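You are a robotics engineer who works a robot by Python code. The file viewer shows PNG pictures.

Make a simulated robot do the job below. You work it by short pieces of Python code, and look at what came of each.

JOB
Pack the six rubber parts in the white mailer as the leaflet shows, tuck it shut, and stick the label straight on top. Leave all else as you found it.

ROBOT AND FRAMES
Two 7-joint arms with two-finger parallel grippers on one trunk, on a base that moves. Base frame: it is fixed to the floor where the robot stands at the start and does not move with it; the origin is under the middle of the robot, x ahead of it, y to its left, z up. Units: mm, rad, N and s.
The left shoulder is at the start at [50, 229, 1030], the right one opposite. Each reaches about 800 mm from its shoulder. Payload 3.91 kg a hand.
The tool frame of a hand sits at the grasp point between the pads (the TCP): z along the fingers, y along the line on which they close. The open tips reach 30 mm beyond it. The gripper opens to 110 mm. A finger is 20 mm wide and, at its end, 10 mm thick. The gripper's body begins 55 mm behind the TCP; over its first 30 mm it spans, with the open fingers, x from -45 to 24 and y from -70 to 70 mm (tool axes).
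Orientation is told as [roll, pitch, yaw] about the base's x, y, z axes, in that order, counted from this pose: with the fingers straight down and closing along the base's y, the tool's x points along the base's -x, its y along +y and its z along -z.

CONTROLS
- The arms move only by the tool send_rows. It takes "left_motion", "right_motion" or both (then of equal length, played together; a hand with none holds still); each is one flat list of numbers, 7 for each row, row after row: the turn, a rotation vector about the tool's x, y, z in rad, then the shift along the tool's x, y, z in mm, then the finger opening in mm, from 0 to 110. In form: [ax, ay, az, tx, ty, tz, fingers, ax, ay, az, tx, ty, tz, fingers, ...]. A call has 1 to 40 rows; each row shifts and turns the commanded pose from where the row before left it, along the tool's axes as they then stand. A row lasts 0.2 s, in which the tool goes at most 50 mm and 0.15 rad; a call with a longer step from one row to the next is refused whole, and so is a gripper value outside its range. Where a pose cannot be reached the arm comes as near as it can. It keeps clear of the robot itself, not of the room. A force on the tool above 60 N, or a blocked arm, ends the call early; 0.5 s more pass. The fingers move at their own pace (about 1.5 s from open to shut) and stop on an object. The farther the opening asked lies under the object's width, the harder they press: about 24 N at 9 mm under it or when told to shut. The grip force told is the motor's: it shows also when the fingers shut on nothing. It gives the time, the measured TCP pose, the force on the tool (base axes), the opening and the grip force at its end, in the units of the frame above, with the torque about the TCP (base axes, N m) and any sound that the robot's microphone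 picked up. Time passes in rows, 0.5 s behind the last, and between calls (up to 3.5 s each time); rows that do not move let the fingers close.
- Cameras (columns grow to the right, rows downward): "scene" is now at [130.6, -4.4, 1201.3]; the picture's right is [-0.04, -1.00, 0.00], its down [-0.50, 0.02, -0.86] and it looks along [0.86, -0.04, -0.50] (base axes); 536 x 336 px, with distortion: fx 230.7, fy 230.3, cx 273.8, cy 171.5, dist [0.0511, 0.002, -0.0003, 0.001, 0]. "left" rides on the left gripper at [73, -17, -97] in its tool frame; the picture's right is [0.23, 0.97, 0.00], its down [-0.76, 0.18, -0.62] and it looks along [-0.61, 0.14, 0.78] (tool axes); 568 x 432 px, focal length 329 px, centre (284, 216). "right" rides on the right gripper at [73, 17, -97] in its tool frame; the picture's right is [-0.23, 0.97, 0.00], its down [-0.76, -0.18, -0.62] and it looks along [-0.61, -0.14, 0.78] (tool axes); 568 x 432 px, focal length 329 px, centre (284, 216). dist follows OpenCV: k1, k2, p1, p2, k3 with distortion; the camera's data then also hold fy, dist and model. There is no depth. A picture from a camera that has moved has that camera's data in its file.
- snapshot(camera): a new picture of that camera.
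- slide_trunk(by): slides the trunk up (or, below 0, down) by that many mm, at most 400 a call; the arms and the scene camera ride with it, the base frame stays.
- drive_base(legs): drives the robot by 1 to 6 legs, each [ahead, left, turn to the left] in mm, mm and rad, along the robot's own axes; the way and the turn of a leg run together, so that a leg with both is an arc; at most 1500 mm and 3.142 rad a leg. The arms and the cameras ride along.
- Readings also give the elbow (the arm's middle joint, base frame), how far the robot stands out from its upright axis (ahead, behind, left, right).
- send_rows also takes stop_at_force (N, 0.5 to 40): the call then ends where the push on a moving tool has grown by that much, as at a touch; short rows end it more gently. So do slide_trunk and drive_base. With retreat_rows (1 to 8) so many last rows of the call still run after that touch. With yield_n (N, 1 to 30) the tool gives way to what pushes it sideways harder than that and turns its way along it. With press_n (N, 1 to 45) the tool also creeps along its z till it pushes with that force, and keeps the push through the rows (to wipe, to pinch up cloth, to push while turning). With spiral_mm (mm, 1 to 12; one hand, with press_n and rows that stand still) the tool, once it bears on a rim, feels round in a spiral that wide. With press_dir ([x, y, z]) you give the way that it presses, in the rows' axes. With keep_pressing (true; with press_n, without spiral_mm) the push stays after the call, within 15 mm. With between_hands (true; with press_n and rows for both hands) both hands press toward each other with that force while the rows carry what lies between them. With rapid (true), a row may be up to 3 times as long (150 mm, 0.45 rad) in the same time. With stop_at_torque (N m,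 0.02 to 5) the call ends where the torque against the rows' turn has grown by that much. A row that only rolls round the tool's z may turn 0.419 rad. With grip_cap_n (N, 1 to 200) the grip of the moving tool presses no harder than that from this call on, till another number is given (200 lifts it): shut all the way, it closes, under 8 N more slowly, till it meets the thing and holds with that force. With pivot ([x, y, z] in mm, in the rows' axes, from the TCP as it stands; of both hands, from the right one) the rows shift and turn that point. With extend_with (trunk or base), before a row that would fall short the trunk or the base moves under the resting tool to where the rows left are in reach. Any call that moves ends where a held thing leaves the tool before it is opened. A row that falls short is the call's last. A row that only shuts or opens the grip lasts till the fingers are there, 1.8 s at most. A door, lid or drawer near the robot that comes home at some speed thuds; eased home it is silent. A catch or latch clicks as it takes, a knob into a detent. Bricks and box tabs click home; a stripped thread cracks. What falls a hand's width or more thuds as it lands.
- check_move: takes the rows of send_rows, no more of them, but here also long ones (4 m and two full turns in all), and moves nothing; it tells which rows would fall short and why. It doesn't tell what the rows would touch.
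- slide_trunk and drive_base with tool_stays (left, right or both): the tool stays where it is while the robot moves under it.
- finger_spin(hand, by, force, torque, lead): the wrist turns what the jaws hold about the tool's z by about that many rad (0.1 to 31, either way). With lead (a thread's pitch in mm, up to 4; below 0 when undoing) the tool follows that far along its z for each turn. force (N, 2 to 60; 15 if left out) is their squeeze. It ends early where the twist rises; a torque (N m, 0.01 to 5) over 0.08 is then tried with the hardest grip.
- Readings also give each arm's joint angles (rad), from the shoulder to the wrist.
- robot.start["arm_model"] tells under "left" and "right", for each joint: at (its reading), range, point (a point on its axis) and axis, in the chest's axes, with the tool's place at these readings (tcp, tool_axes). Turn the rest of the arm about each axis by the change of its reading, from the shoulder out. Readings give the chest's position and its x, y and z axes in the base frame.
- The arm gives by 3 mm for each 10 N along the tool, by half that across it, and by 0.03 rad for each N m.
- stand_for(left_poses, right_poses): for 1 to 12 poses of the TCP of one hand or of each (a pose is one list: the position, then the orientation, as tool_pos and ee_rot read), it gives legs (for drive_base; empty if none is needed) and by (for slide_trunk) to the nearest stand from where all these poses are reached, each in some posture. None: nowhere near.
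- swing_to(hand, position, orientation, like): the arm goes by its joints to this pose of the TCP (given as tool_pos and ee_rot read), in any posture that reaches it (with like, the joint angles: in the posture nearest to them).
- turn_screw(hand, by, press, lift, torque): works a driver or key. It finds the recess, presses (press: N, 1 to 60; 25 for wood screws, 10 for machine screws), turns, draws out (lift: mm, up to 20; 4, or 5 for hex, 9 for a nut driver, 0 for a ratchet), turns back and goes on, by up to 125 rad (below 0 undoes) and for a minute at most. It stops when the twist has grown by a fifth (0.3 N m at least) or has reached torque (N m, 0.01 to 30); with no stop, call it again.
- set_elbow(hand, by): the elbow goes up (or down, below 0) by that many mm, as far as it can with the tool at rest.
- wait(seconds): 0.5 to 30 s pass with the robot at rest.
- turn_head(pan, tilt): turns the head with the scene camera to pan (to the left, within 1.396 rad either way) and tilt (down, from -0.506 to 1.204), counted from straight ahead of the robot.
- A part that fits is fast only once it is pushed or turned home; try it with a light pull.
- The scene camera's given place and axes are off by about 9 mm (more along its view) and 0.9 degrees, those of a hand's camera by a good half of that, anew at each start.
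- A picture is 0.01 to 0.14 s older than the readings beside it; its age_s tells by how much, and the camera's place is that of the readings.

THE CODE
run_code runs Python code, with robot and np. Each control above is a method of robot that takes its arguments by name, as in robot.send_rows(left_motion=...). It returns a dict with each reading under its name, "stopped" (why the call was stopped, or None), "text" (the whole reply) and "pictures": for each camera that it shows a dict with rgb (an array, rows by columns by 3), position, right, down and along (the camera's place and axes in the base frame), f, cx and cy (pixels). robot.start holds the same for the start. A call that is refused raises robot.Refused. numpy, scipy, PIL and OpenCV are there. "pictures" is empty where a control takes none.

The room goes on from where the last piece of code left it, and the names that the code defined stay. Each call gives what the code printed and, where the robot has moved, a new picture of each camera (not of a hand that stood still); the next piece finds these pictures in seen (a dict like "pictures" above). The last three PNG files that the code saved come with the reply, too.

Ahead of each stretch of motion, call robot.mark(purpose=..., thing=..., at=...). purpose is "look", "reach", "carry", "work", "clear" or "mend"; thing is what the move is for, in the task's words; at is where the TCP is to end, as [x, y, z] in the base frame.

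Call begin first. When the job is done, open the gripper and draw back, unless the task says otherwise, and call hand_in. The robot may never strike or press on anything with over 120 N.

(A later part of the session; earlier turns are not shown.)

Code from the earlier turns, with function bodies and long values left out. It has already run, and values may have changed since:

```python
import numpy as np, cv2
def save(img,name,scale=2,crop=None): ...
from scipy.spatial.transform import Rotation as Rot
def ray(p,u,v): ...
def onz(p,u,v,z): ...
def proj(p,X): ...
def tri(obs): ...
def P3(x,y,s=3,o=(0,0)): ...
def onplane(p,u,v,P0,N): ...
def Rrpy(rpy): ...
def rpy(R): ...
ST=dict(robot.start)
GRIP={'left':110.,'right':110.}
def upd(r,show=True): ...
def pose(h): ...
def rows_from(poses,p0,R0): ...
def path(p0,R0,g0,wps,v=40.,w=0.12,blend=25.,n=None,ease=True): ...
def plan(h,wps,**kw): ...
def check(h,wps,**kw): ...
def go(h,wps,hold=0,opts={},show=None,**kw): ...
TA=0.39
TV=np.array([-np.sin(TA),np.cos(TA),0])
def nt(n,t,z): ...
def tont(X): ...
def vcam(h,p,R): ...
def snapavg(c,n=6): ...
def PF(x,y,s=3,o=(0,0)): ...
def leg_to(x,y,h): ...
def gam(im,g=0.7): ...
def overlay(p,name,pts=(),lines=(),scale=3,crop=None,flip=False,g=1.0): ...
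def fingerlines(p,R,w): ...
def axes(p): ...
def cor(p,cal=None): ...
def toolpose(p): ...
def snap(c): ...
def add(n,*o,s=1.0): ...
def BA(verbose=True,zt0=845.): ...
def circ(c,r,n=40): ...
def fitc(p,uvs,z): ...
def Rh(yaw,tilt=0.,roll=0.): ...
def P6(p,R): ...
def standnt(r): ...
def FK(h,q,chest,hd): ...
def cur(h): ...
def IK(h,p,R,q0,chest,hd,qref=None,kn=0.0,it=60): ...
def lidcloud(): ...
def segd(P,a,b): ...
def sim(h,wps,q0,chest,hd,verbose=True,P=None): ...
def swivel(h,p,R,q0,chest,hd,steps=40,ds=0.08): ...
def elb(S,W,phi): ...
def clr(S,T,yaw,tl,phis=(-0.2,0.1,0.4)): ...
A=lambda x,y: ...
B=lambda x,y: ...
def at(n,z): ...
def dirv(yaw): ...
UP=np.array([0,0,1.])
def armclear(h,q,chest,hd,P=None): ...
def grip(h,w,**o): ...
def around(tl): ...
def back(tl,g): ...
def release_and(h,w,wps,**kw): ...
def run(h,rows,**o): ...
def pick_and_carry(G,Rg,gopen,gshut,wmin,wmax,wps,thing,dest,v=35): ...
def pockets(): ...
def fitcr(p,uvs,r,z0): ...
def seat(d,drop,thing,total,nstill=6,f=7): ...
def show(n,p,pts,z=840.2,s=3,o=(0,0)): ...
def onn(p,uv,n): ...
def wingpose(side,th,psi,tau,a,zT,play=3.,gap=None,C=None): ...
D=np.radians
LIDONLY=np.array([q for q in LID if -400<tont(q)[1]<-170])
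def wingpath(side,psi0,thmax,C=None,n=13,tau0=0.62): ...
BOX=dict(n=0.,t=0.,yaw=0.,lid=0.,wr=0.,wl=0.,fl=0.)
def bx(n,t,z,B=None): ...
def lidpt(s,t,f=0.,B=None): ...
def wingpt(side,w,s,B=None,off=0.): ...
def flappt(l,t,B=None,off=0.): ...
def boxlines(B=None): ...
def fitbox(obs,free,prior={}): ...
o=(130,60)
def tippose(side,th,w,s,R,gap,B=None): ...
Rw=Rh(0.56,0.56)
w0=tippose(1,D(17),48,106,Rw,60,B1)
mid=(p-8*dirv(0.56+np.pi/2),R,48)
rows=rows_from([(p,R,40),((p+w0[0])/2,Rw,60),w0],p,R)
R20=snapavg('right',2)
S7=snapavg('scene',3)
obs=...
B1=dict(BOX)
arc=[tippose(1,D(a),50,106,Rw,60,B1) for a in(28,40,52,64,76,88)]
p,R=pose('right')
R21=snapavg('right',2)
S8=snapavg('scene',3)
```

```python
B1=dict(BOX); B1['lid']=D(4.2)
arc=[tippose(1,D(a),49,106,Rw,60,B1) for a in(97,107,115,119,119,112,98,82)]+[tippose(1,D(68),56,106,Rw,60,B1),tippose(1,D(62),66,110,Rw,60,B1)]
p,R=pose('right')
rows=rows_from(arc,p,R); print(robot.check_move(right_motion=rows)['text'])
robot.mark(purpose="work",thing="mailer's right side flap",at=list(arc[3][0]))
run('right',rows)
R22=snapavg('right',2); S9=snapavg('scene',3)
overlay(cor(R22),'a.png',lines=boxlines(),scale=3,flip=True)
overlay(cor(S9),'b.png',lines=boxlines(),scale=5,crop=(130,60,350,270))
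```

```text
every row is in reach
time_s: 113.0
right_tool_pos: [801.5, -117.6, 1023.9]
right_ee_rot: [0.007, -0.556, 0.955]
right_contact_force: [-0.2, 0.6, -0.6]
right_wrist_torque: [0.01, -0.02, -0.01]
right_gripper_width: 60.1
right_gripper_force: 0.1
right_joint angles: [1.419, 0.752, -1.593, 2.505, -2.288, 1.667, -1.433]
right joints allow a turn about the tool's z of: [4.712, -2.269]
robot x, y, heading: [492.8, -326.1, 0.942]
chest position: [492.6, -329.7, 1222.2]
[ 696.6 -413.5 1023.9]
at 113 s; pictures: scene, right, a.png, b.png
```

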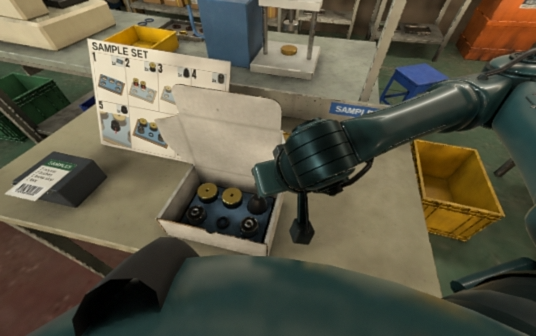

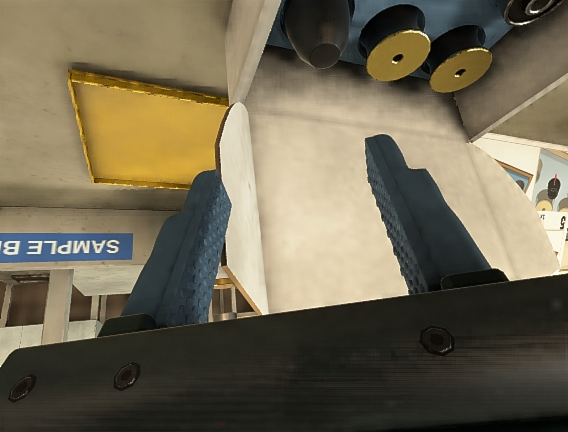

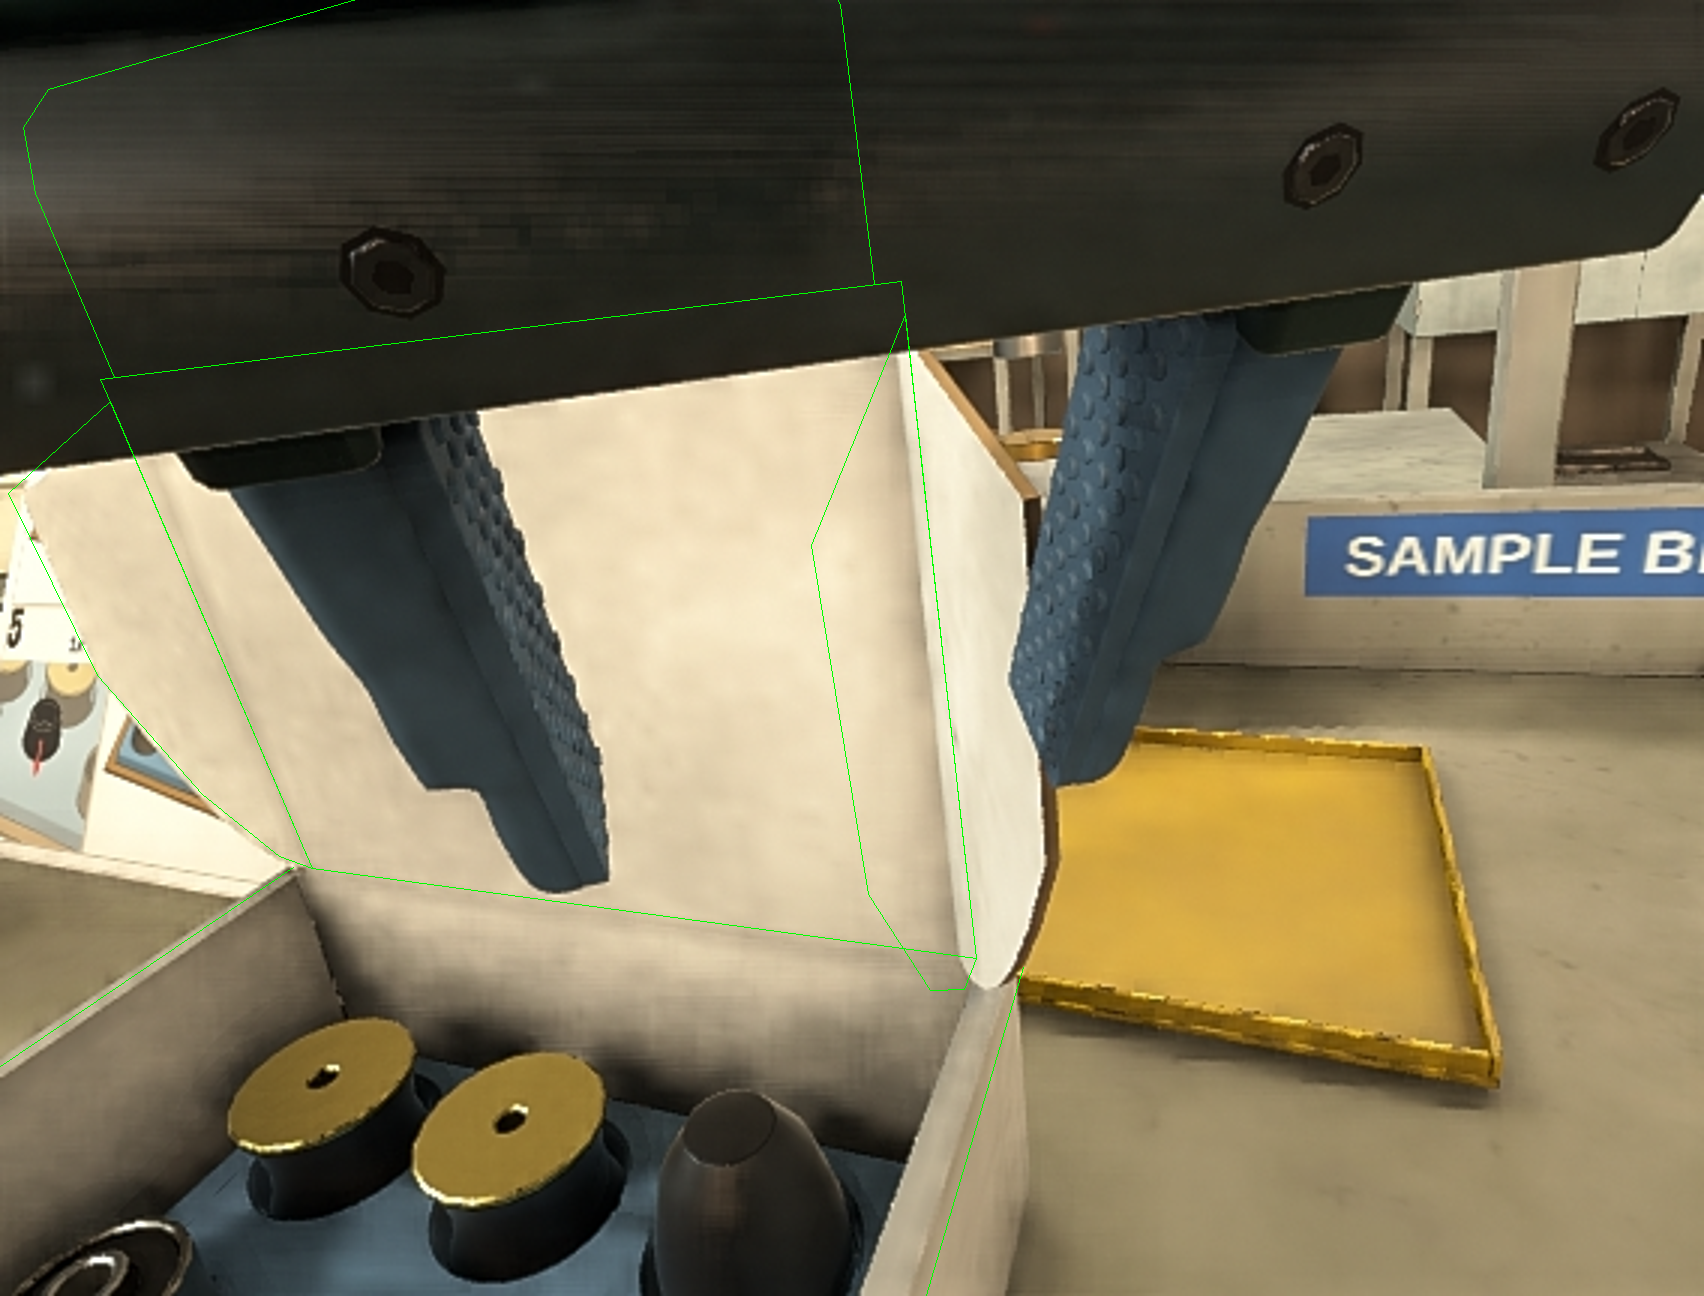

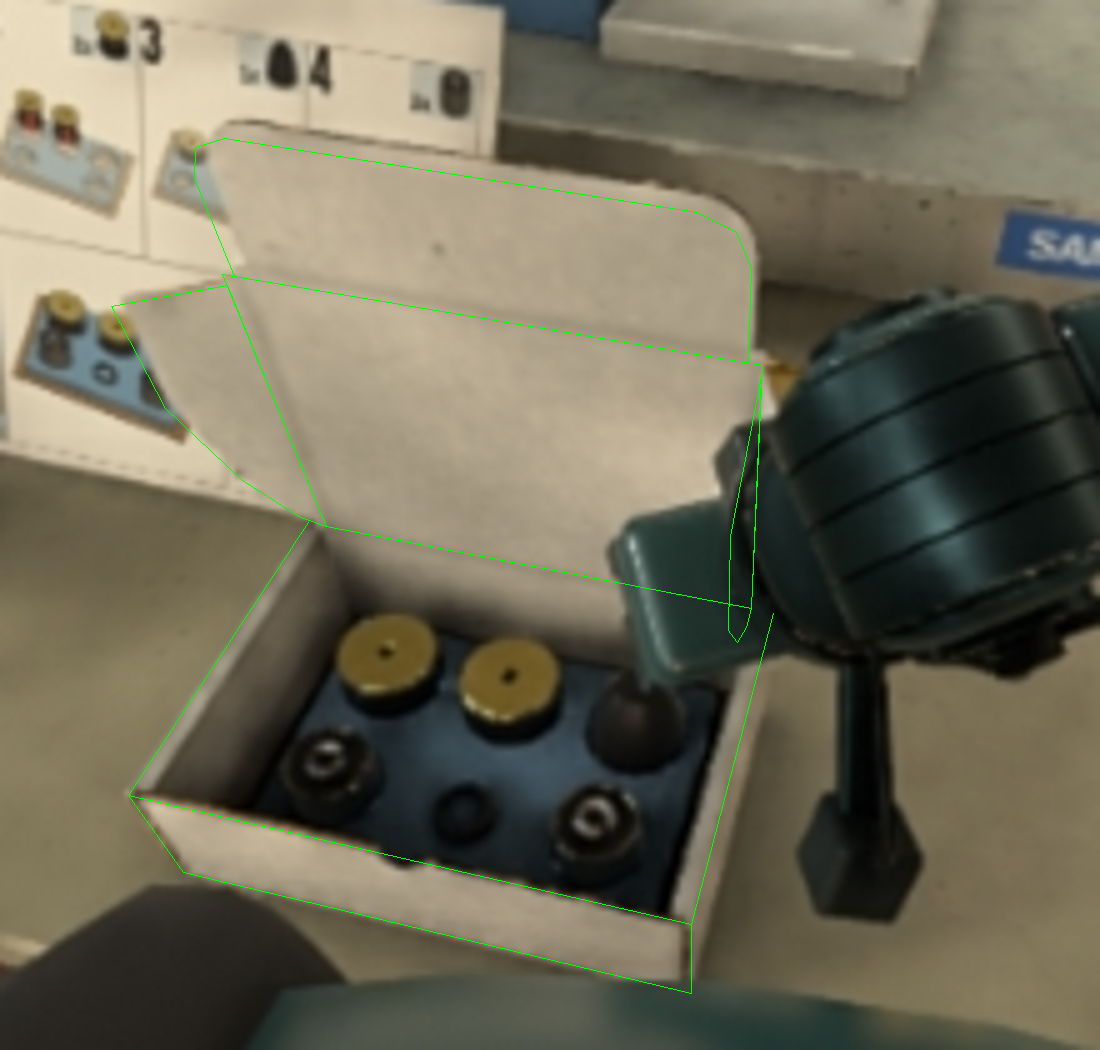

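```python
BOX['wr']=D(55)
obs=[(R22,PF(1031,499),lambda B:wingpt(1,64,134,B),1),(R22,PF(1052,855),lambda B:wingpt(1,64,71,B),1.5),(R22,PF(322,1077),lambda B:bx(743,-219,865,B),1),(R22,PF(512,1119),lambda B:bx(743,-287,865,B),1),
     (R22,PF(925,355),lambda B:[wingpt(1,64,134,B),wingpt(1,0,158,B)],1.5),(R22,PF(20,490),lambda B:wingpt(-1,64,134,B),1),(S9,P3(122,298,5,o),lambda B:wingpt(-1,64,134,B),1),(S9,P3(754,353,5,o),lambda B:flappt(0,-397,B),1),(S9,P3(130,796,5,o),lambda B:bx(624,-161,897,B),1),(S9,P3(692,924,5,o),lambda B:bx(624,-412,897,B),1)]
fitbox(obs,['n','t','yaw','lid','wr'])
overlay(cor(R22),'a.png',lines=boxlines(),scale=2,flip=True)
```

```text
{'n': 2.4, 't': 8.1, 'yaw': np.float64(0.9), 'lid': np.float64(1.0), 'wr': np.float64(58.2), 'wl': np.float64(0.0), 'fl': np.float64(0.0)} [ 0.2  1.   0.  -0.9 -1.5  0.2 -0.7 -0.7 -1.4  0.5 -0.1 -2.   0.3 -1.5 -0.  -0.9 -0.  -2.  -0.2]
at 113 s; pictures: a.png
```

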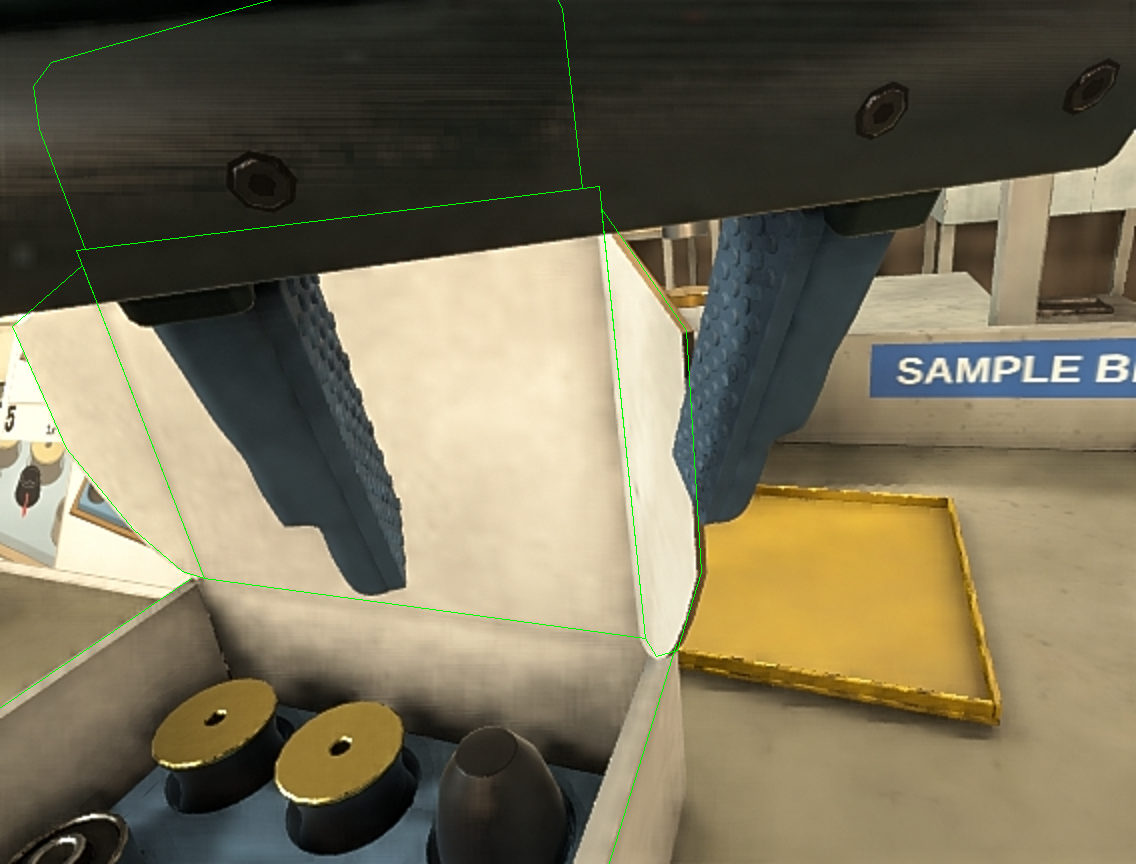

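```python
def Rs(h,yaw,pitch,roll=0.):
    """closing axis upright, camera on the inboard side; pitch = fingers below the horizontal"""
    d=dirv(yaw); z=np.cos(pitch)*d-np.sin(pitch)*UP; x=dirv(yaw+np.pi/2)*(1 if h=='right' else -1)
    return np.c_[x,np.cross(z,x),z]@Rot.from_rotvec([0,0,roll]).as_matrix()
def simq(h,wps,q0,chest,hd,tag=''):
    q=np.array(q0); p,R,_,_=FK(h,q,chest,hd)
    for w in wps:
        em=0
        for pp,RR,g in path(p,R,0,[(w[0],w[1],0)],ease=False):
            q,e1,e2=IK(h,pp,RR,q,chest,hd,it=25); em=max(em,e1+100*e2)
        p,R=w[0],w[1]; pts=FK(h,q,chest,hd)[2]
        print(tag,tont(p),'err %.0f'%em,np.round(q,2).tolist(),'elbow',tont(pts[3]),'wrist',tont(pts[5]))
    return q
def flappose(phi,lid,t=-240,l=48,B=None):
    B=dict(B or BOX); B['fl']=phi; B['lid']=lid
    R=Rs('left',B['yaw'],np.pi/2-phi-lid)
    return flappt(l,t,B)-12*R[:,2],R
def sidepush(h,th,lid,w,s,R,B=None,gap=0):
    side=1 if h=='right' else -1
    B=dict(B or BOX); B['wr' if side>0 else 'wl']=th; B['lid']=lid
    return wingpt(side,w,s,B,off=-1.5)-R@np.array([9.4,0,26.8]),R,gap
Rr_=Rs('right',0.8,0.35);Rl_=Rs('left',-0.8,0.35)
for st in[(220,-280,0.,1222),(170,-280,0.,1180)]:
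    ch=nt(st[0],st[1],st[3]);hd=TA+st[2]; print(st)
    ql=simq('left',[flappose(D(a),D(b)) for a,b in[(0,1),(60,-2),(115,-5)]]+[(nt(700,-90,1030),Rl_)]+[sidepush('left',D(a),D(b),48,115,Rl_) for a,b in[(0,0),(95,5),(95,58)]],ST['left_joint angles'],ch,hd,'L')
    ql=simq('left',[(nt(560,165,896),Rs('left',0,0)),(nt(600,165,896),Rs('left',0,0)),(nt(560,-100,1000),Rs('left',0,0.2)),(nt(640,-280,925),Rs('left',0,0.4))],ql,ch,hd,'L lab')
    qr=simq('right',[sidepush('right',D(a),D(b),48,115,Rr_) for a,b in[(50,0),(95,5),(95,58)]]+[(nt(570,-300,990),Rs('right',0.3,0.6)),(nt(610,-290,930),Rs('right',0.3,0.6)),(nt(640,-290,920),Rs('right',0.3,1.1)),(nt(740,-280,925),Rs('right',0.6,1.1))],ST['right_joint angles'],ch,hd,'R')
```

```text
(220, -280, 0.0, 1222)
L [ 789.3 -230.7 1123. ] err 0 [1.72, 0.16, -1.52, 1.0, -1.5, 1.7, -0.71] elbow [ 575.7  -20.5 1268.7] wrist [ 786.  -230.8 1312.9]
L [ 748.  -231.3 1094.7] err 0 [1.72, 0.42, -1.81, 1.99, -2.54, 1.44, 0.18] elbow [ 558.3   58.5 1260.1] wrist [ 586.9 -233.8 1195.4]
L [ 751.1 -231.3 1041.9] err 53 [1.76, -0.22, -2.57, 1.73, -2.86, 1.95, 1.2] elbow [ 567.6 -130.4 1262.8] wrist [ 554.2 -283.4 1004.3]
L [ 700.  -90. 1030.] err 309 [2.37, -0.4, -2.57, 2.51, -2.86, 1.49, 2.27] elbow [ 477.3 -182.2 1412.6] wrist [ 417.4 -188.4 1118.1]
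L [ 782.1  -89.5 1023.2] err 324 [1.48, 1.06, -1.89, 1.76, -2.86, -0.07, -0.43] elbow [ 437.9  209.6 1201.3] wrist [ 657.8   38.5 1088.3]
L [ 723.6 -141.1 1018.6] err 0 [1.2, 1.09, -1.6, 2.02, -2.86, 0.19, -0.55] elbow [ 419.7  214.7 1162.8] wrist [ 599.3  -13.1 1083.7]
L [ 658.5 -142.1  928.5] err 0 [0.37, 1.03, -0.98, 2.05, -2.86, 0.19, -0.96] elbow [ 342.9  206.8 1064.6] wrist [534.1 -14.1 993.6]
L lab [560. 165. 896.] err 0 [-0.77, 0.55, 0.32, 1.83, -2.82, -0.4, -1.25] elbow [ 101.4  117.  1022.3] wrist [370. 165. 896.]
L lab [600. 165. 896.] err 0 [-0.64, 0.58, 0.26, 1.78, -2.81, -0.33, -1.26] elbow [ 132.7  123.3 1004.5] wrist [410. 165. 896.]
L lab [ 560. -100. 1000.] err 20 [-0.78, -0.4, -0.11, 2.51, -2.86, 0.46, -2.22] elbow [  83.9 -174.2 1005.8] wrist [ 375.2 -103.4 1028.1]
L lab [ 640. -280.  925.] err 150 [-0.67, -0.4, -0.22, 2.06, -2.86, 0.39, -2.55] elbow [ 109.5 -176.2  987.3] wrist [ 404.2 -183.9  928.6]
R [ 749.5 -450.3 1023.2] err 0 [1.11, 1.11, -1.44, 1.91, -1.95, 0.15, -1.48] elbow [ 410.2 -777.9 1154.5] wrist [ 625.2 -578.3 1088.3]
R [ 727.  -415.9 1018.6] err 0 [0.85, 1.04, -1.17, 2.01, -2.33, 0.3, -1.2] elbow [ 403.8 -767.6 1113.7] wrist [ 602.7 -544.  1083.7]
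R [ 661.9 -416.9  928.5] err 0 [0.35, 1.01, -0.95, 2.04, -2.75, 0.2, -1.09] elbow [ 341.7 -763.6 1059. ] wrist [ 537.5 -545.   993.6]
R [ 570. -300.  990.] err 192 [-0.58, -0.4, -0.61, 2.51, -2.86, 1.22, -1.92] elbow [ 130.5 -377.3  977.6] wrist [ 402.3 -366.2 1105.8]
R [ 610. -290.  930.] err 152 [-0.51, -0.4, -0.41, 2.27, -2.86, 0.98, -2.0] elbow [ 149.3 -380.5  966.2] wrist [ 441.6 -360.7 1034. ]
R [ 640. -290.  920.] err 179 [0.84, 0.37, -1.26, 1.97, -2.62, 1.59, -0.51] elbow [ 495.1 -603.6 1029.9] wrist [ 557.7 -315.5 1089.3]
R [ 740. -280.  925.] err 0 [0.99, 0.33, -1.22, 1.59, -2.35, 1.3, -1.03] elbow [ 524.9 -591.  1064.5] wrist [ 668.9 -328.7 1094.3]
(170, -280, 0.0, 1180)
L [ 789.3 -230.7 1123. ] err 0 [1.79, -0.14, -1.51, 0.32, -1.53, 1.77, -1.08] elbow [ 516.5 -114.3 1247.8] wrist [ 786.  -230.8 1312.9]
L [ 748.  -231.3 1094.7] err 0 [1.78, 0.4, -1.77, 1.8, -2.44, 1.33, 0.03] elbow [ 507.1   53.  1237.7] wrist [ 586.9 -233.8 1195.4]
L [ 751.1 -231.3 1041.9] err 47 [1.86, -0.18, -2.57, 1.65, -2.86, 1.77, 1.17] elbow [ 515.1 -117.6 1250.9] wrist [ 555.6 -277.9  999.8]
L [ 700.  -90. 1030.] err 207 [1.8, 1.13, -2.14, 1.95, -2.08, -0.02, -1.1] elbow [ 364.8  222.9 1203.5] wrist [ 575.7   38.  1095.2]
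L [ 782.1  -89.5 1023.2] err 0 [1.92, 0.82, -2.41, 1.59, -2.08, -0.28, -0.88] elbow [ 433.5  165.7 1243. ] wrist [ 657.8   38.5 1088.3]
L [ 723.6 -141.1 1018.6] err 0 [1.33, 1.01, -1.58, 1.88, -2.14, 0.2, -1.17] elbow [ 395.6  201.6 1136.8] wrist [ 599.3  -13.1 1083.7]
L [ 658.5 -142.1  928.5] err 0 [0.74, 1.04, -1.22, 1.98, -2.66, 0.2, -0.97] elbow [ 341.6  207.7 1058.1] wrist [534.1 -14.1 993.6]
L lab [560. 165. 896.] err 0 [-0.66, 0.6, 0.34, 1.9, -2.85, -0.21, -1.18] elbow [ 80.5 128.8 968.5] wrist [370. 165. 896.]
L lab [600. 165. 896.] err 0 [-0.51, 0.63, 0.27, 1.83, -2.86, -0.15, -1.18] elbow [116.5 135.2 953.8] wrist [410. 165. 896.]
L lab [ 560. -100. 1000.] err 44 [-0.49, -0.4, -0.07, 2.51, -2.86, 0.75, -2.18] elbow [ 102.6 -173.4  919.6] wrist [ 374.9  -95.2 1020.4]
L lab [ 640. -280.  925.] err 132 [-0.45, -0.4, -0.23, 2.07, -2.86, 0.63, -2.16] elbow [ 114.6 -176.4  916. ] wrist [ 414.8 -184.8  928.9]
R [ 749.5 -450.3 1023.2] err 0 [1.15, 1.01, -1.31, 1.75, -1.55, 0.3, -1.84] elbow [ 387.5 -761.2 1110.3] wrist [ 625.2 -578.3 1088.3]
R [ 727.  -415.9 1018.6] err 0 [1.13, 0.99, -1.32, 1.86, -2.01, 0.3, -1.39] elbow [ 391.3 -756.9 1104.4] wrist [ 602.7 -544.  1083.7]
R [ 661.9 -416.9  928.5] err 0 [0.68, 1.02, -1.13, 1.97, -2.5, 0.22, -1.16] elbow [ 338.1 -763.6 1046.9] wrist [ 537.5 -545.   993.6]
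R [ 570. -300.  990.] err 53 [1.18, 0.5, -1.57, 2.36, -2.86, 1.6, -0.11] elbow [ 480.8 -640.  1073.5] wrist [ 420.  -346.5 1097.5]
R [ 610. -290.  930.] err 16 [1.5, 0.39, -2.03, 2.14, -2.86, 1.33, 0.28] elbow [ 512.2 -610.2 1150.2] wrist [ 460.  -336.4 1037.4]
R [ 640. -290.  920.] err 0 [1.64, 0.34, -1.94, 1.85, -2.1, 1.09, -0.17] elbow [ 518.2 -595.  1192.9] wrist [ 557.7 -315.5 1089.3]
R [ 740. -280.  925.] err 0 [1.61, 0.28, -1.91, 1.41, -1.77, 0.86, -0.91] elbow [ 523.4 -575.6 1185.4] wrist [ 668.9 -328.7 1094.3]
at 113 s; pictures: none, as the robot has not moved
```

```python
import re
def ridden(h,st):
    p,R=pose(h); ch=np.array(ST['chest position']); hd=ST['robot x, y, heading'][2]
    Q=Rot.from_euler('z',TA+st[2]-hd).as_matrix(); return nt(st[0],st[1],st[3])+Q@(p-ch),Q@R
def vcheck(h,st,wps):
    p,R=ridden(h,st); rows=rows_from([(w[0],w[1],50) for w in wps],p,R)
    try: return robot.check_move(**{h+'_motion':rows})['text']
    except robot.Refused as e: return 'REFUSED '+str(e)
def short(t): 
    m=re.match(r'.*?short: (.*?short by [^;)]*)',t,re.S); return m.group(1) if m else t
def seqL(p0=60,pmax=115,lid0=8):
    Rl_=Rs('left',-0.8,0.35)
    fl=[flappose(D(a),D(b)) for a,b in[(90-p0-lid0,lid0),(55,2),(85,-2),(pmax,-6)]]
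    return [(fl[0][0]-50*fl[0][1][:,2],fl[0][1])]+fl+[(nt(690,-190,1040),Rs('left',-0.3,0.)),(nt(740,-70,1030),Rl_)]+[sidepush('left',D(a),D(b),48,115,Rl_) for a,b in[(0,0),(95,5),(95,58)]]
def seqR():
    Rr_=Rs('right',0.8,0.35)
    return [(nt(680,-480,1025),Rr_)]+[sidepush('right',D(a),D(b),48,115,Rr_) for a,b in[(50,0),(95,5),(95,58)]]+[(nt(600,-450,980),Rs('right',0.6,0.45)),(nt(570,-330,1000),Rs('right',0.4,0.55)),(nt(600,-310,920),Rs('right',0.4,0.55)),(nt(640,-290,925),Rs('right',0.4,1.0))]
for st in[(220,-280,0,1040),(220,-280,0,1110),(170,-280,0,1040),(170,-280,0,1110),(130,-280,0,1080),(220,-280,0,1160)]:
    print(st,'\n  L',short(vcheck('left',st,seqL())),'\n  R',short(vcheck('right',st,seqR())))
```

```text
(220, -280, 0, 1040) 
  L row 6, 7, 8, 9, 10 (row 6: joint 3, 5 at its end (1 is at the shoulder); short by 56.0 mm and 0.349 rad 
  R row 5, 6, 7, 8 (row 5: joint 4 at its end (1 is at the shoulder); short by 39.0 mm and 0.105 rad
(220, -280, 0, 1110) 
  L row 5, 6, 7, 8, 9, 10 (row 5: joint 3, 5 at its end (1 is at the shoulder); short by 7.0 mm and 0.087 rad 
  R row 5, 6, 7, 8 (row 5: joint 4 at its end (1 is at the shoulder); short by 27.0 mm and 0.07 rad
(170, -280, 0, 1040) 
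  L row 5, 6, 7, 8, 9, 10 (row 5: joint 3, 5 at its end (1 is at the shoulder); short by 4.0 mm and 0.052 rad 
  R every row is in reach
(170, -280, 0, 1110) 
  L row 5, 6, 7, 8, 9, 10 (row 5: joint 3, 5 at its end (1 is at the shoulder); short by 12.0 mm and 0.157 rad 
  R row 6 (row 6: joint 4 at its end (1 is at the shoulder); short by 74.0 mm and 0.122 rad
(130, -280, 0, 1080) 
  L row 5, 6, 7, 8, 9, 10 (row 5: joint 3, 5 at its end (1 is at the shoulder); short by 11.0 mm and 0.157 rad 
  R every row is in reach
(220, -280, 0, 1160) 
  L row 5, 6, 7, 8, 9, 10 (row 5: joint 3, 5 at its end (1 is at the shoulder); short by 14.0 mm and 0.175 rad 
  R row 5, 6, 7, 8 (row 5: joint 4 at its end (1 is at the shoulder); short by 10.0 mm and 0.017 rad
at 113 s; pictures: scene
```

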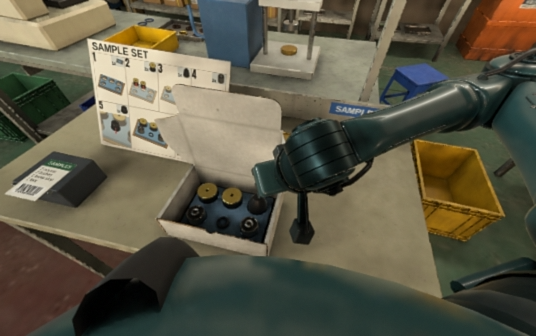

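```python
def flapframe(phi,lid,gam_,B=None,h='left'):
    B=B or BOX; a=phi+lid; nv=dirv(B['yaw']); tv=dirv(B['yaw']+np.pi/2); v=-np.sin(a)*nv+np.cos(a)*UP
    sg=1 if h=='left' else -1
    z=-(np.cos(gam_)*v+np.sin(gam_)*tv*sg); x=-np.cos(gam_)*tv*sg+np.sin(gam_)*v
    return np.c_[x,np.cross(z,x),z]
def flappose(phi,lid,t=-207,l=48,gam_=0.8,B=None):
    B=dict(B or BOX); B['fl']=phi; B['lid']=lid
    R=flapframe(phi,lid,gam_,B); return flappt(l,t,B)-12*R[:,2],R
def seqL():
    Rl_=Rs('left',-0.8,0.3)
    fl=[flappose(D(a),D(b)) for a,b in[(18,6),(50,2),(80,0)]]
    s=[(fl[0][0]-50*fl[0][1][:,2],fl[0][1])]+fl+[(fl[-1][0]-55*UP,fl[-1][1]),(nt(700,-120,1060),Rl_),(nt(760,-60,1030),Rl_)]+[sidepush('left',D(a),D(b),48,115,Rl_) for a,b in[(0,0),(95,5),(95,58)]]
    return s
def seqLab(yw): return [(nt(600,-50,960),Rs('left',-0.6,0.2)),(nt(550,200,900),Rs('left',yw,0)),(nt(600,170,896),Rs('left',yw,0)),(nt(570,150,970),Rs('left',yw,0.1)),(nt(590,-100,990),Rs('left',yw,0.2)),(nt(640,-270,925),Rs('left',yw,0.4))]
for st in[(190,-280,0,1060),(190,-280,0,1120),(160,-280,0,1060),(160,-280,0,1120),(130,-280,0,1080),(130,-280,0,1140),(160,-220,0,1080)]:
    print(st,'\n  L',short(vcheck('left',st,seqL())),'\n  Lab0',short(vcheck('left',st,seqL()+seqLab(0))),'\n  Lab.5',short(vcheck('left',st,seqL()+seqLab(-0.5))),'\n  R',short(vcheck('right',st,seqR())))
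```

```text
(190, -280, 0, 1060) 
  L every row is in reach 
  Lab0 row 15, 16 (row 15: joint 4 at its end (1 is at the shoulder); short by 212.0 mm and 0.087 rad 
  Lab.5 row 15, 16 (row 15: joint 4 at its end (1 is at the shoulder); short by 93.0 mm and 0.035 rad 
  R row 5, 6, 7 (row 5: joint 4 at its end (1 is at the shoulder); short by 5.0 mm and 0.017 rad
(190, -280, 0, 1120) 
  L every row is in reach 
  Lab0 row 15, 16 (row 15: joint 4 at its end (1 is at the shoulder); short by 172.0 mm and 0.07 rad 
  Lab.5 row 15, 16 (row 15: joint 4 at its end (1 is at the shoulder); short by 50.0 mm and 0.017 rad 
  R row 6, 7 (row 6: joint 4 at its end (1 is at the shoulder); short by 120.0 mm and 0.227 rad
(160, -280, 0, 1060) 
  L every row is in reach 
  Lab0 row 15, 16 (row 15: joint 4 at its end (1 is at the shoulder); short by 177.0 mm and 0.07 rad 
  Lab.5 row 12, 14, 15, 16 (row 12: joint 1, 5 at its end (1 is at the shoulder); short by 185.0 mm and 0.157 rad 
  R every row is in reach
(160, -280, 0, 1120) 
  L every row is in reach 
  Lab0 row 15, 16 (row 15: joint 4 at its end (1 is at the shoulder); short by 123.0 mm and 0.052 rad 
  Lab.5 row 14, 15, 16 (row 14: joint 1, 5 at its end (1 is at the shoulder); short by 25.0 mm and 0.035 rad 
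  R every row is in reach
(130, -280, 0, 1080) 
  L every row is in reach 
  Lab0 row 15, 16 (row 15: the arm would meet the robot's body; short by 105.0 mm and 0.035 rad 
  Lab.5 row 15, 16 (row 15: joint 3, 5 at its end (1 is at the shoulder); short by 103.0 mm and 0.035 rad 
  R every row is in reach
(130, -280, 0, 1140) 
  L every row is in reach 
  Lab0 every row is in reach 
  Lab.5 every row is in reach 
  R every row is in reach
(160, -220, 0, 1080) 
  L every row is in reach 
  Lab0 row 15, 16 (row 15: joint 4 at its end (1 is at the shoulder); short by 225.0 mm and 0.087 rad 
  Lab.5 row 14, 15, 16 (row 14: joint 1, 5 at its end (1 is at the shoulder); short by 29.0 mm and 0.035 rad 
  R row 6 (row 6: joint 4 at its end (1 is at the shoulder); short by 57.0 mm and 0.105 rad
at 113 s; pictures: scene
```

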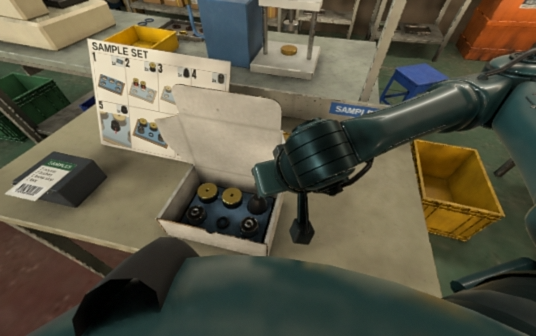

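```python
tgt=nt(130,-280,0); lg=leg_to(tgt[0],tgt[1],TA); print(lg)
x0,y0,h0=ST['robot x, y, heading']; ok=True
for f in(0,0.05,0.1,0.25,0.5,0.75,1):
    th=lg[2]*f+1e-9; V=np.array([[np.sin(th),-(1-np.cos(th))],[1-np.cos(th),np.sin(th)]])/th; d=V@np.array(lg[:2])*f
    Q0=Rot.from_euler('z',h0).as_matrix(); b=np.array([x0,y0,0])+Q0@np.r_[d,0]; Q=Rot.from_euler('z',th).as_matrix()
    p,R=pose('right'); tip=b+Q@(p+R@[-9.4,-30,26.8]-[x0,y0,0])
    print(f,tont(tip),tont(b+Q@(pose('left')[0]-[x0,y0,0])))
    if f==0.1 and tont(tip)[0]>730: ok=False
print('wing edge',tont(wingpt(1,64,110)))
if ok:
    robot.mark(purpose="reach",thing="mailer's front flap",at=list(nt(682,-18,1208)))
    upd(robot.drive_base(legs=[lg]),False)
    upd(robot.slide_trunk(by=-82))
    upd(robot.turn_head(pan=0.12,tilt=0.62),False)
    print(tont(ST['right_tool_pos']),tont(ST['left_tool_pos']),tont(ST['chest position']))
    S10=snapavg('scene',5);R23=snapavg('right',2);L4=snapavg('left',2)
    overlay(cor(S10),'a.png',lines=boxlines(),scale=3)
    overlay(cor(R23),'b.png',lines=boxlines(),scale=3,flip=True)
```

```text
[-138.98938672380848, 259.33753803269155, -0.5519999999999999]
0 [ 731.3 -426.8 1005.9] [ 664.5   18.7 1291.2]
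0.05 [ 720.3 -430.2 1005.9] [ 665.8   16.9 1291.2]
0.1 [ 709.2 -433.4 1005.9] [ 667.    15.  1291.2]
0.25 [ 675.3 -441.1 1005.9] [ 670.3    9.3 1291.2]
0.5 [ 617.8 -447.5 1005.9] [ 674.8   -0.7 1291.2]
0.75 [ 559.9 -446.  1005.9] [ 677.9  -11.3 1291.2]
1 [ 502.8 -436.5 1005.9] [ 679.5  -22.2 1291.2]
wing edge [ 739.8 -427.7 1008. ]
time_s: 117.5
left_tool_pos: [634.1, 239.5, 1209.6]
left_ee_rot: [0.006, -0.681, 0.678]
left_contact_force: [0.0, -0.4, -0.2]
left_wrist_torque: [-0.02, -0.01, 0.02]
left_gripper_width: 109.9
left_gripper_force: 0.0
left_joint angles: [2.072, 0.803, -1.555, 1.649, -1.806, 1.614, -2.072]
right_tool_pos: [602.0, -192.4, 942.4]
right_ee_rot: [0.006, -0.554, 0.416]
right_contact_force: [-0.1, 0.2, 0.5]
right_wrist_torque: [-0.02, -0.02, -0.03]
right_gripper_width: 60.1
right_gripper_force: 0.0
right_joint angles: [1.424, 0.749, -1.595, 2.505, -2.285, 1.667, -1.429]
robot x, y, heading: [228.9, -216.6, 0.405]
chest position: [229.0, -216.8, 1139.7]
[ 483.1 -406.4  942.7] [ 678.5  -19.3 1208.4] [ 129.6 -287.6 1139.7]
at 119 s; pictures: scene, right, left, a.png, b.png
```

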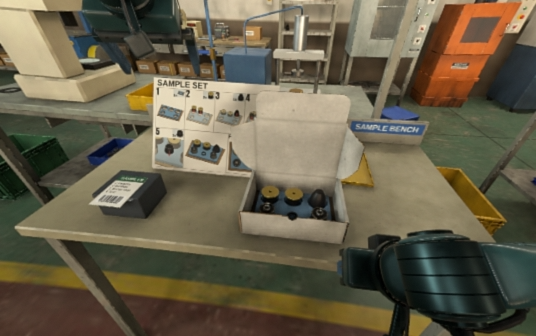

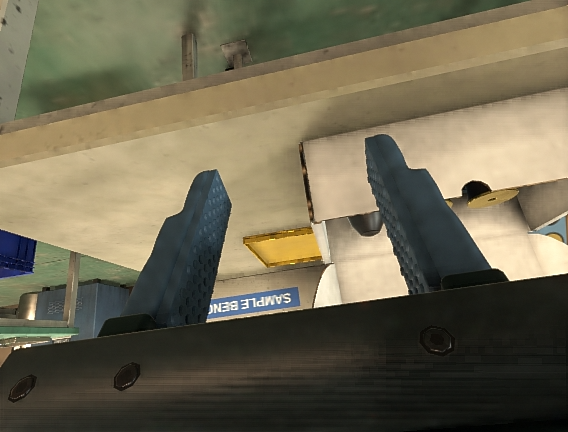

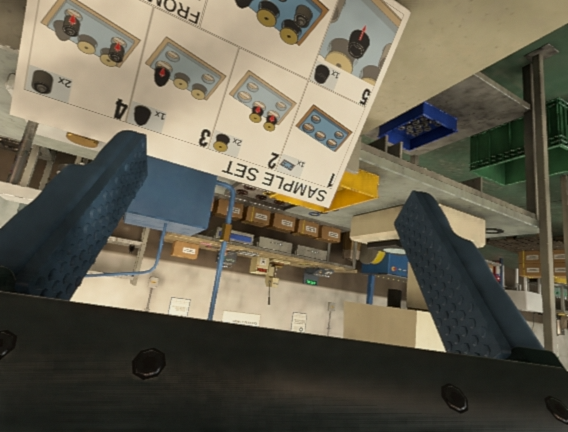

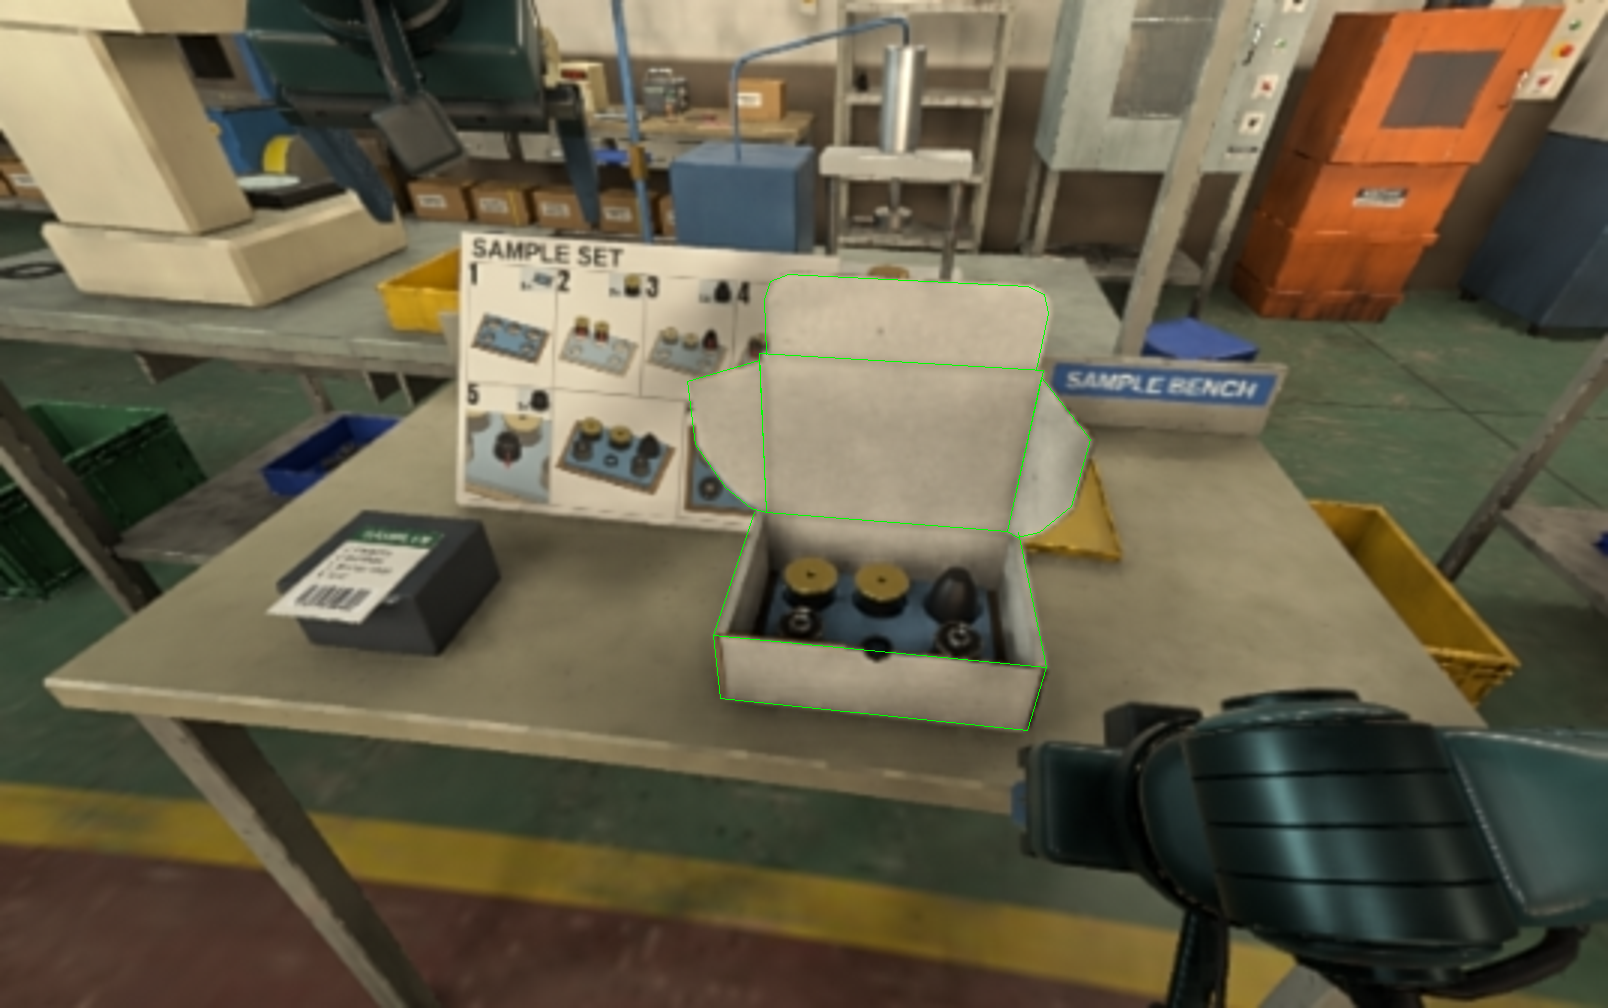

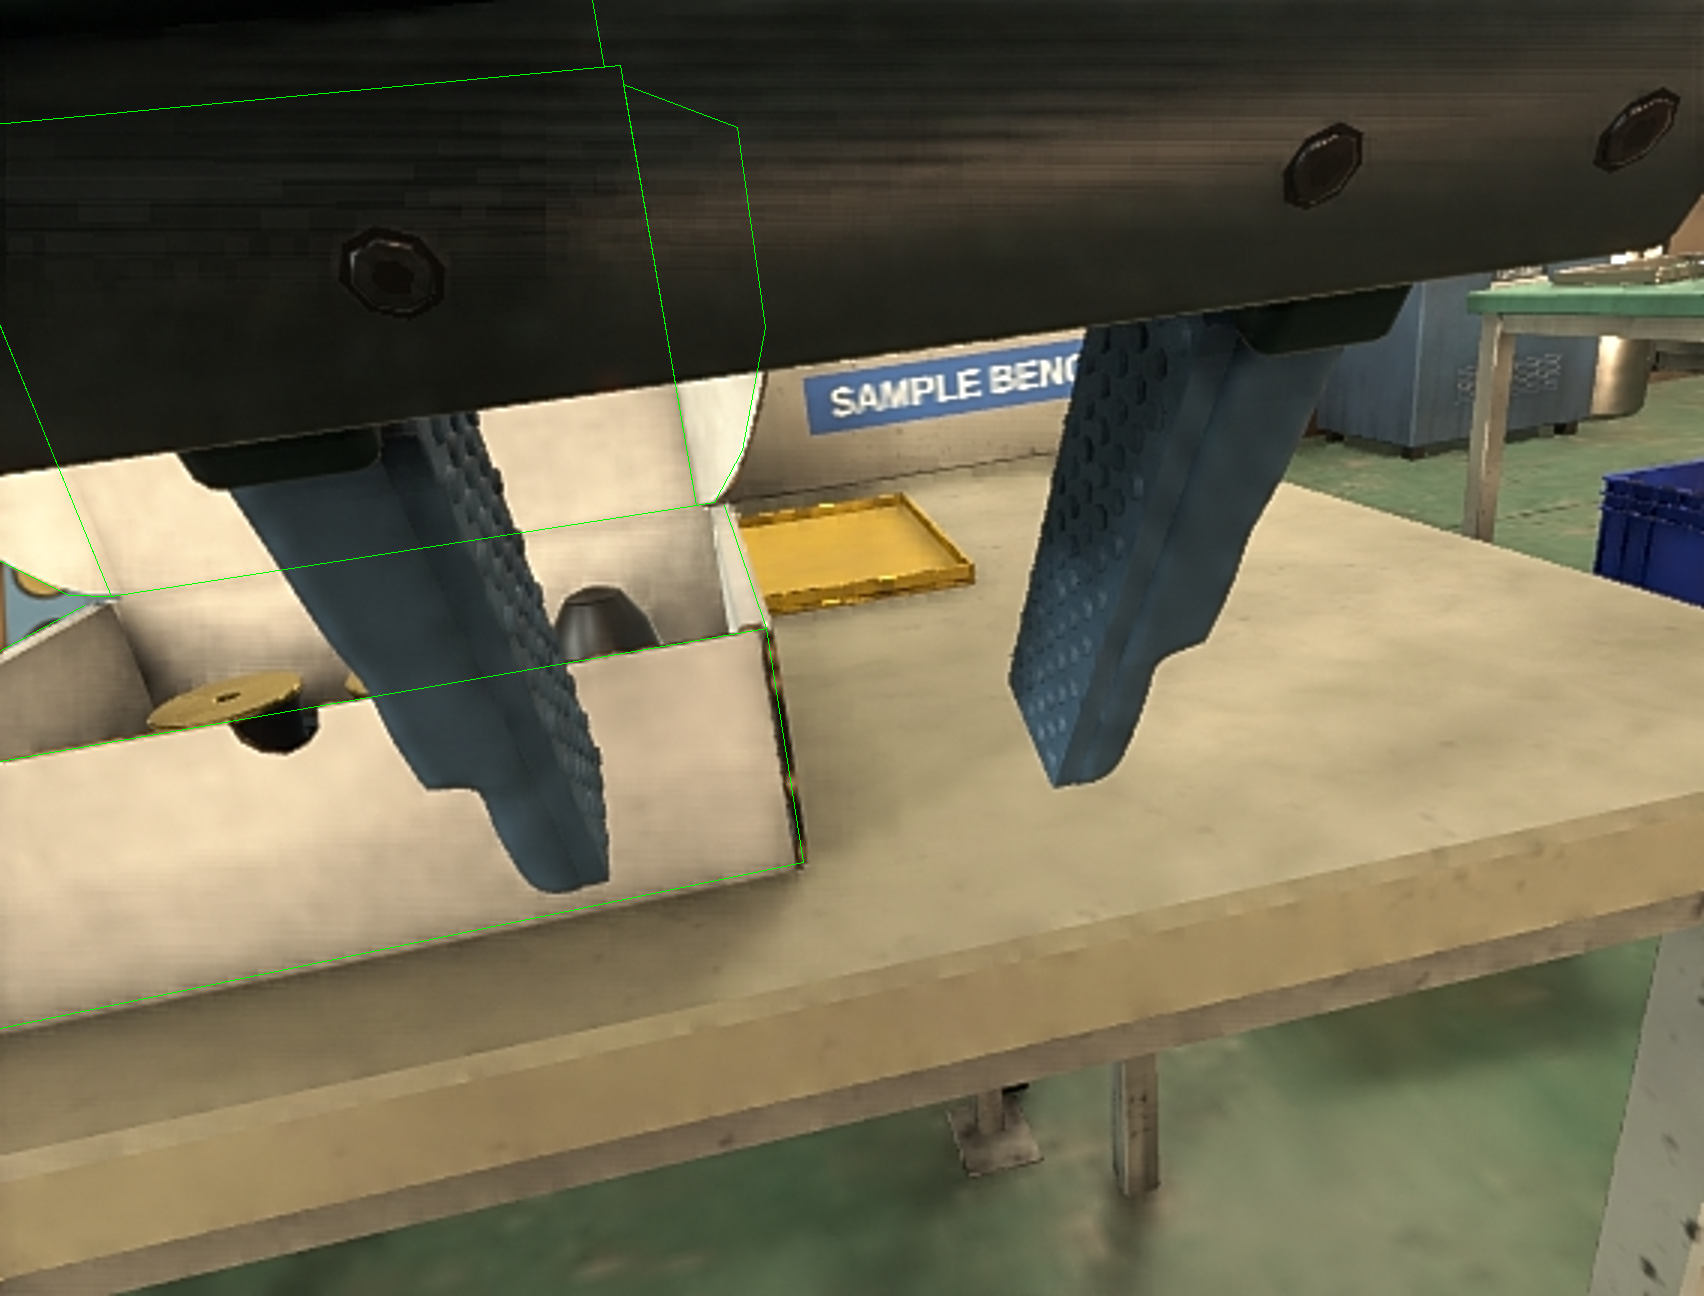

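```python
def go2(wl,wr,opts={},dry=False,hold=0,**kw):
    nl=len(plan('left',wl,**kw)[1]);nr=len(plan('right',wr,**kw)[1]); n=max(nl,nr)
    kw=dict(kw,n=n); a=plan('left',wl,**kw)[0]; b=plan('right',wr,**kw)[0]
    c=robot.check_move(left_motion=a,right_motion=b); print(n,c['text'])
    if dry or 'every row' not in c['text']: return None
    return run2(a+[0,0,0,0,0,0,a[-1]]*hold,b+[0,0,0,0,0,0,b[-1]]*hold,**opts)
def run2(a,b,**o):
    r=robot.send_rows(left_motion=a,right_motion=b,**o); GRIP['left']=a[-1];GRIP['right']=b[-1]; upd(r)
    if r['stopped']: print('STOPPED',r['stopped'])
    print('L',tont(ST['left_tool_pos']),'R',tont(ST['right_tool_pos'])); return r
F0,RF0=flappose(D(16),D(3))
Rr_=Rs('right',0.8,0.3); Rl_=Rs('left',-0.8,0.3)
PR=sidepush('right',D(38),D(1),52,112,Rr_)[0]
wl=[(F0-105*RF0[:,2],RF0,64),(F0-45*RF0[:,2],RF0,62)]
wr=[(nt(570,-470,985),Rs('right',0.5,0.6),30),(PR-55*Rr_[:,2]-8*TV,Rr_,0)]
print([tont(w[0]) for w in wl+wr],tont(F0),tont(PR))
check('left',wl+[(F0,RF0,60)]+[(*flappose(D(a),D(b)),0) for a,b in[(50,2),(80,0)]])
robot.mark(purpose="reach",thing="mailer's front flap",at=list(F0))
r=go2(wl,wr)
if r:
    S11=snapavg('scene',3);L5=snapavg('left',2);R24=snapavg('right',2)
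    overlay(cor(L5),'a.png',lines=boxlines(),scale=2.5)
    overlay(cor(R24),'b.png',lines=boxlines(),scale=2.5)
    overlay(cor(S11),'c.png',lines=boxlines(),scale=3)
```

```text
[array([ 740.7, -114.5, 1185.2]), array([ 754.9, -157.3, 1145.7]), array([ 570., -470.,  985.]), array([ 715.8, -506.1, 1034.6])] [ 765.6 -189.5 1116.1] [ 752.4 -460.4 1018.4]
28 every row is in reach
18 every row is in reach
time_s: 123.1
left_tool_pos: [756.4, 142.9, 1145.8]
left_ee_rot: [-0.459, 0.744, 1.656]
left_contact_force: [-0.5, -0.3, -0.2]
left_wrist_torque: [-0.01, 0.0, 0.0]
left_gripper_width: 62.0
left_gripper_force: 0.0
left_joint angles: [1.667, 0.543, -1.267, 1.033, -1.103, 1.285, -1.206]
right_tool_pos: [855.5, -197.0, 1035.1]
right_ee_rot: [1.268, -0.004, -0.383]
right_contact_force: [0.2, -0.3, 0.5]
right_wrist_torque: [0.0, -0.01, -0.02]
right_gripper_width: 0.2
right_gripper_force: 17.8
right_joint angles: [1.166, 1.126, -1.204, 1.726, -1.173, 0.389, -2.171]
left joints allow a turn about the tool's z of: [1.745, -4.712]
right joints allow a turn about the tool's z of: [6.283, -0.873]
robot x, y, heading: [228.9, -216.6, 0.405]
chest position: [229.2, -216.7, 1140.0]
L [ 753.9 -155.4 1145.8] R [ 716.4 -507.5 1035.1]
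at 123 s; pictures: scene, right, left, a.png, b.png, c.png
```

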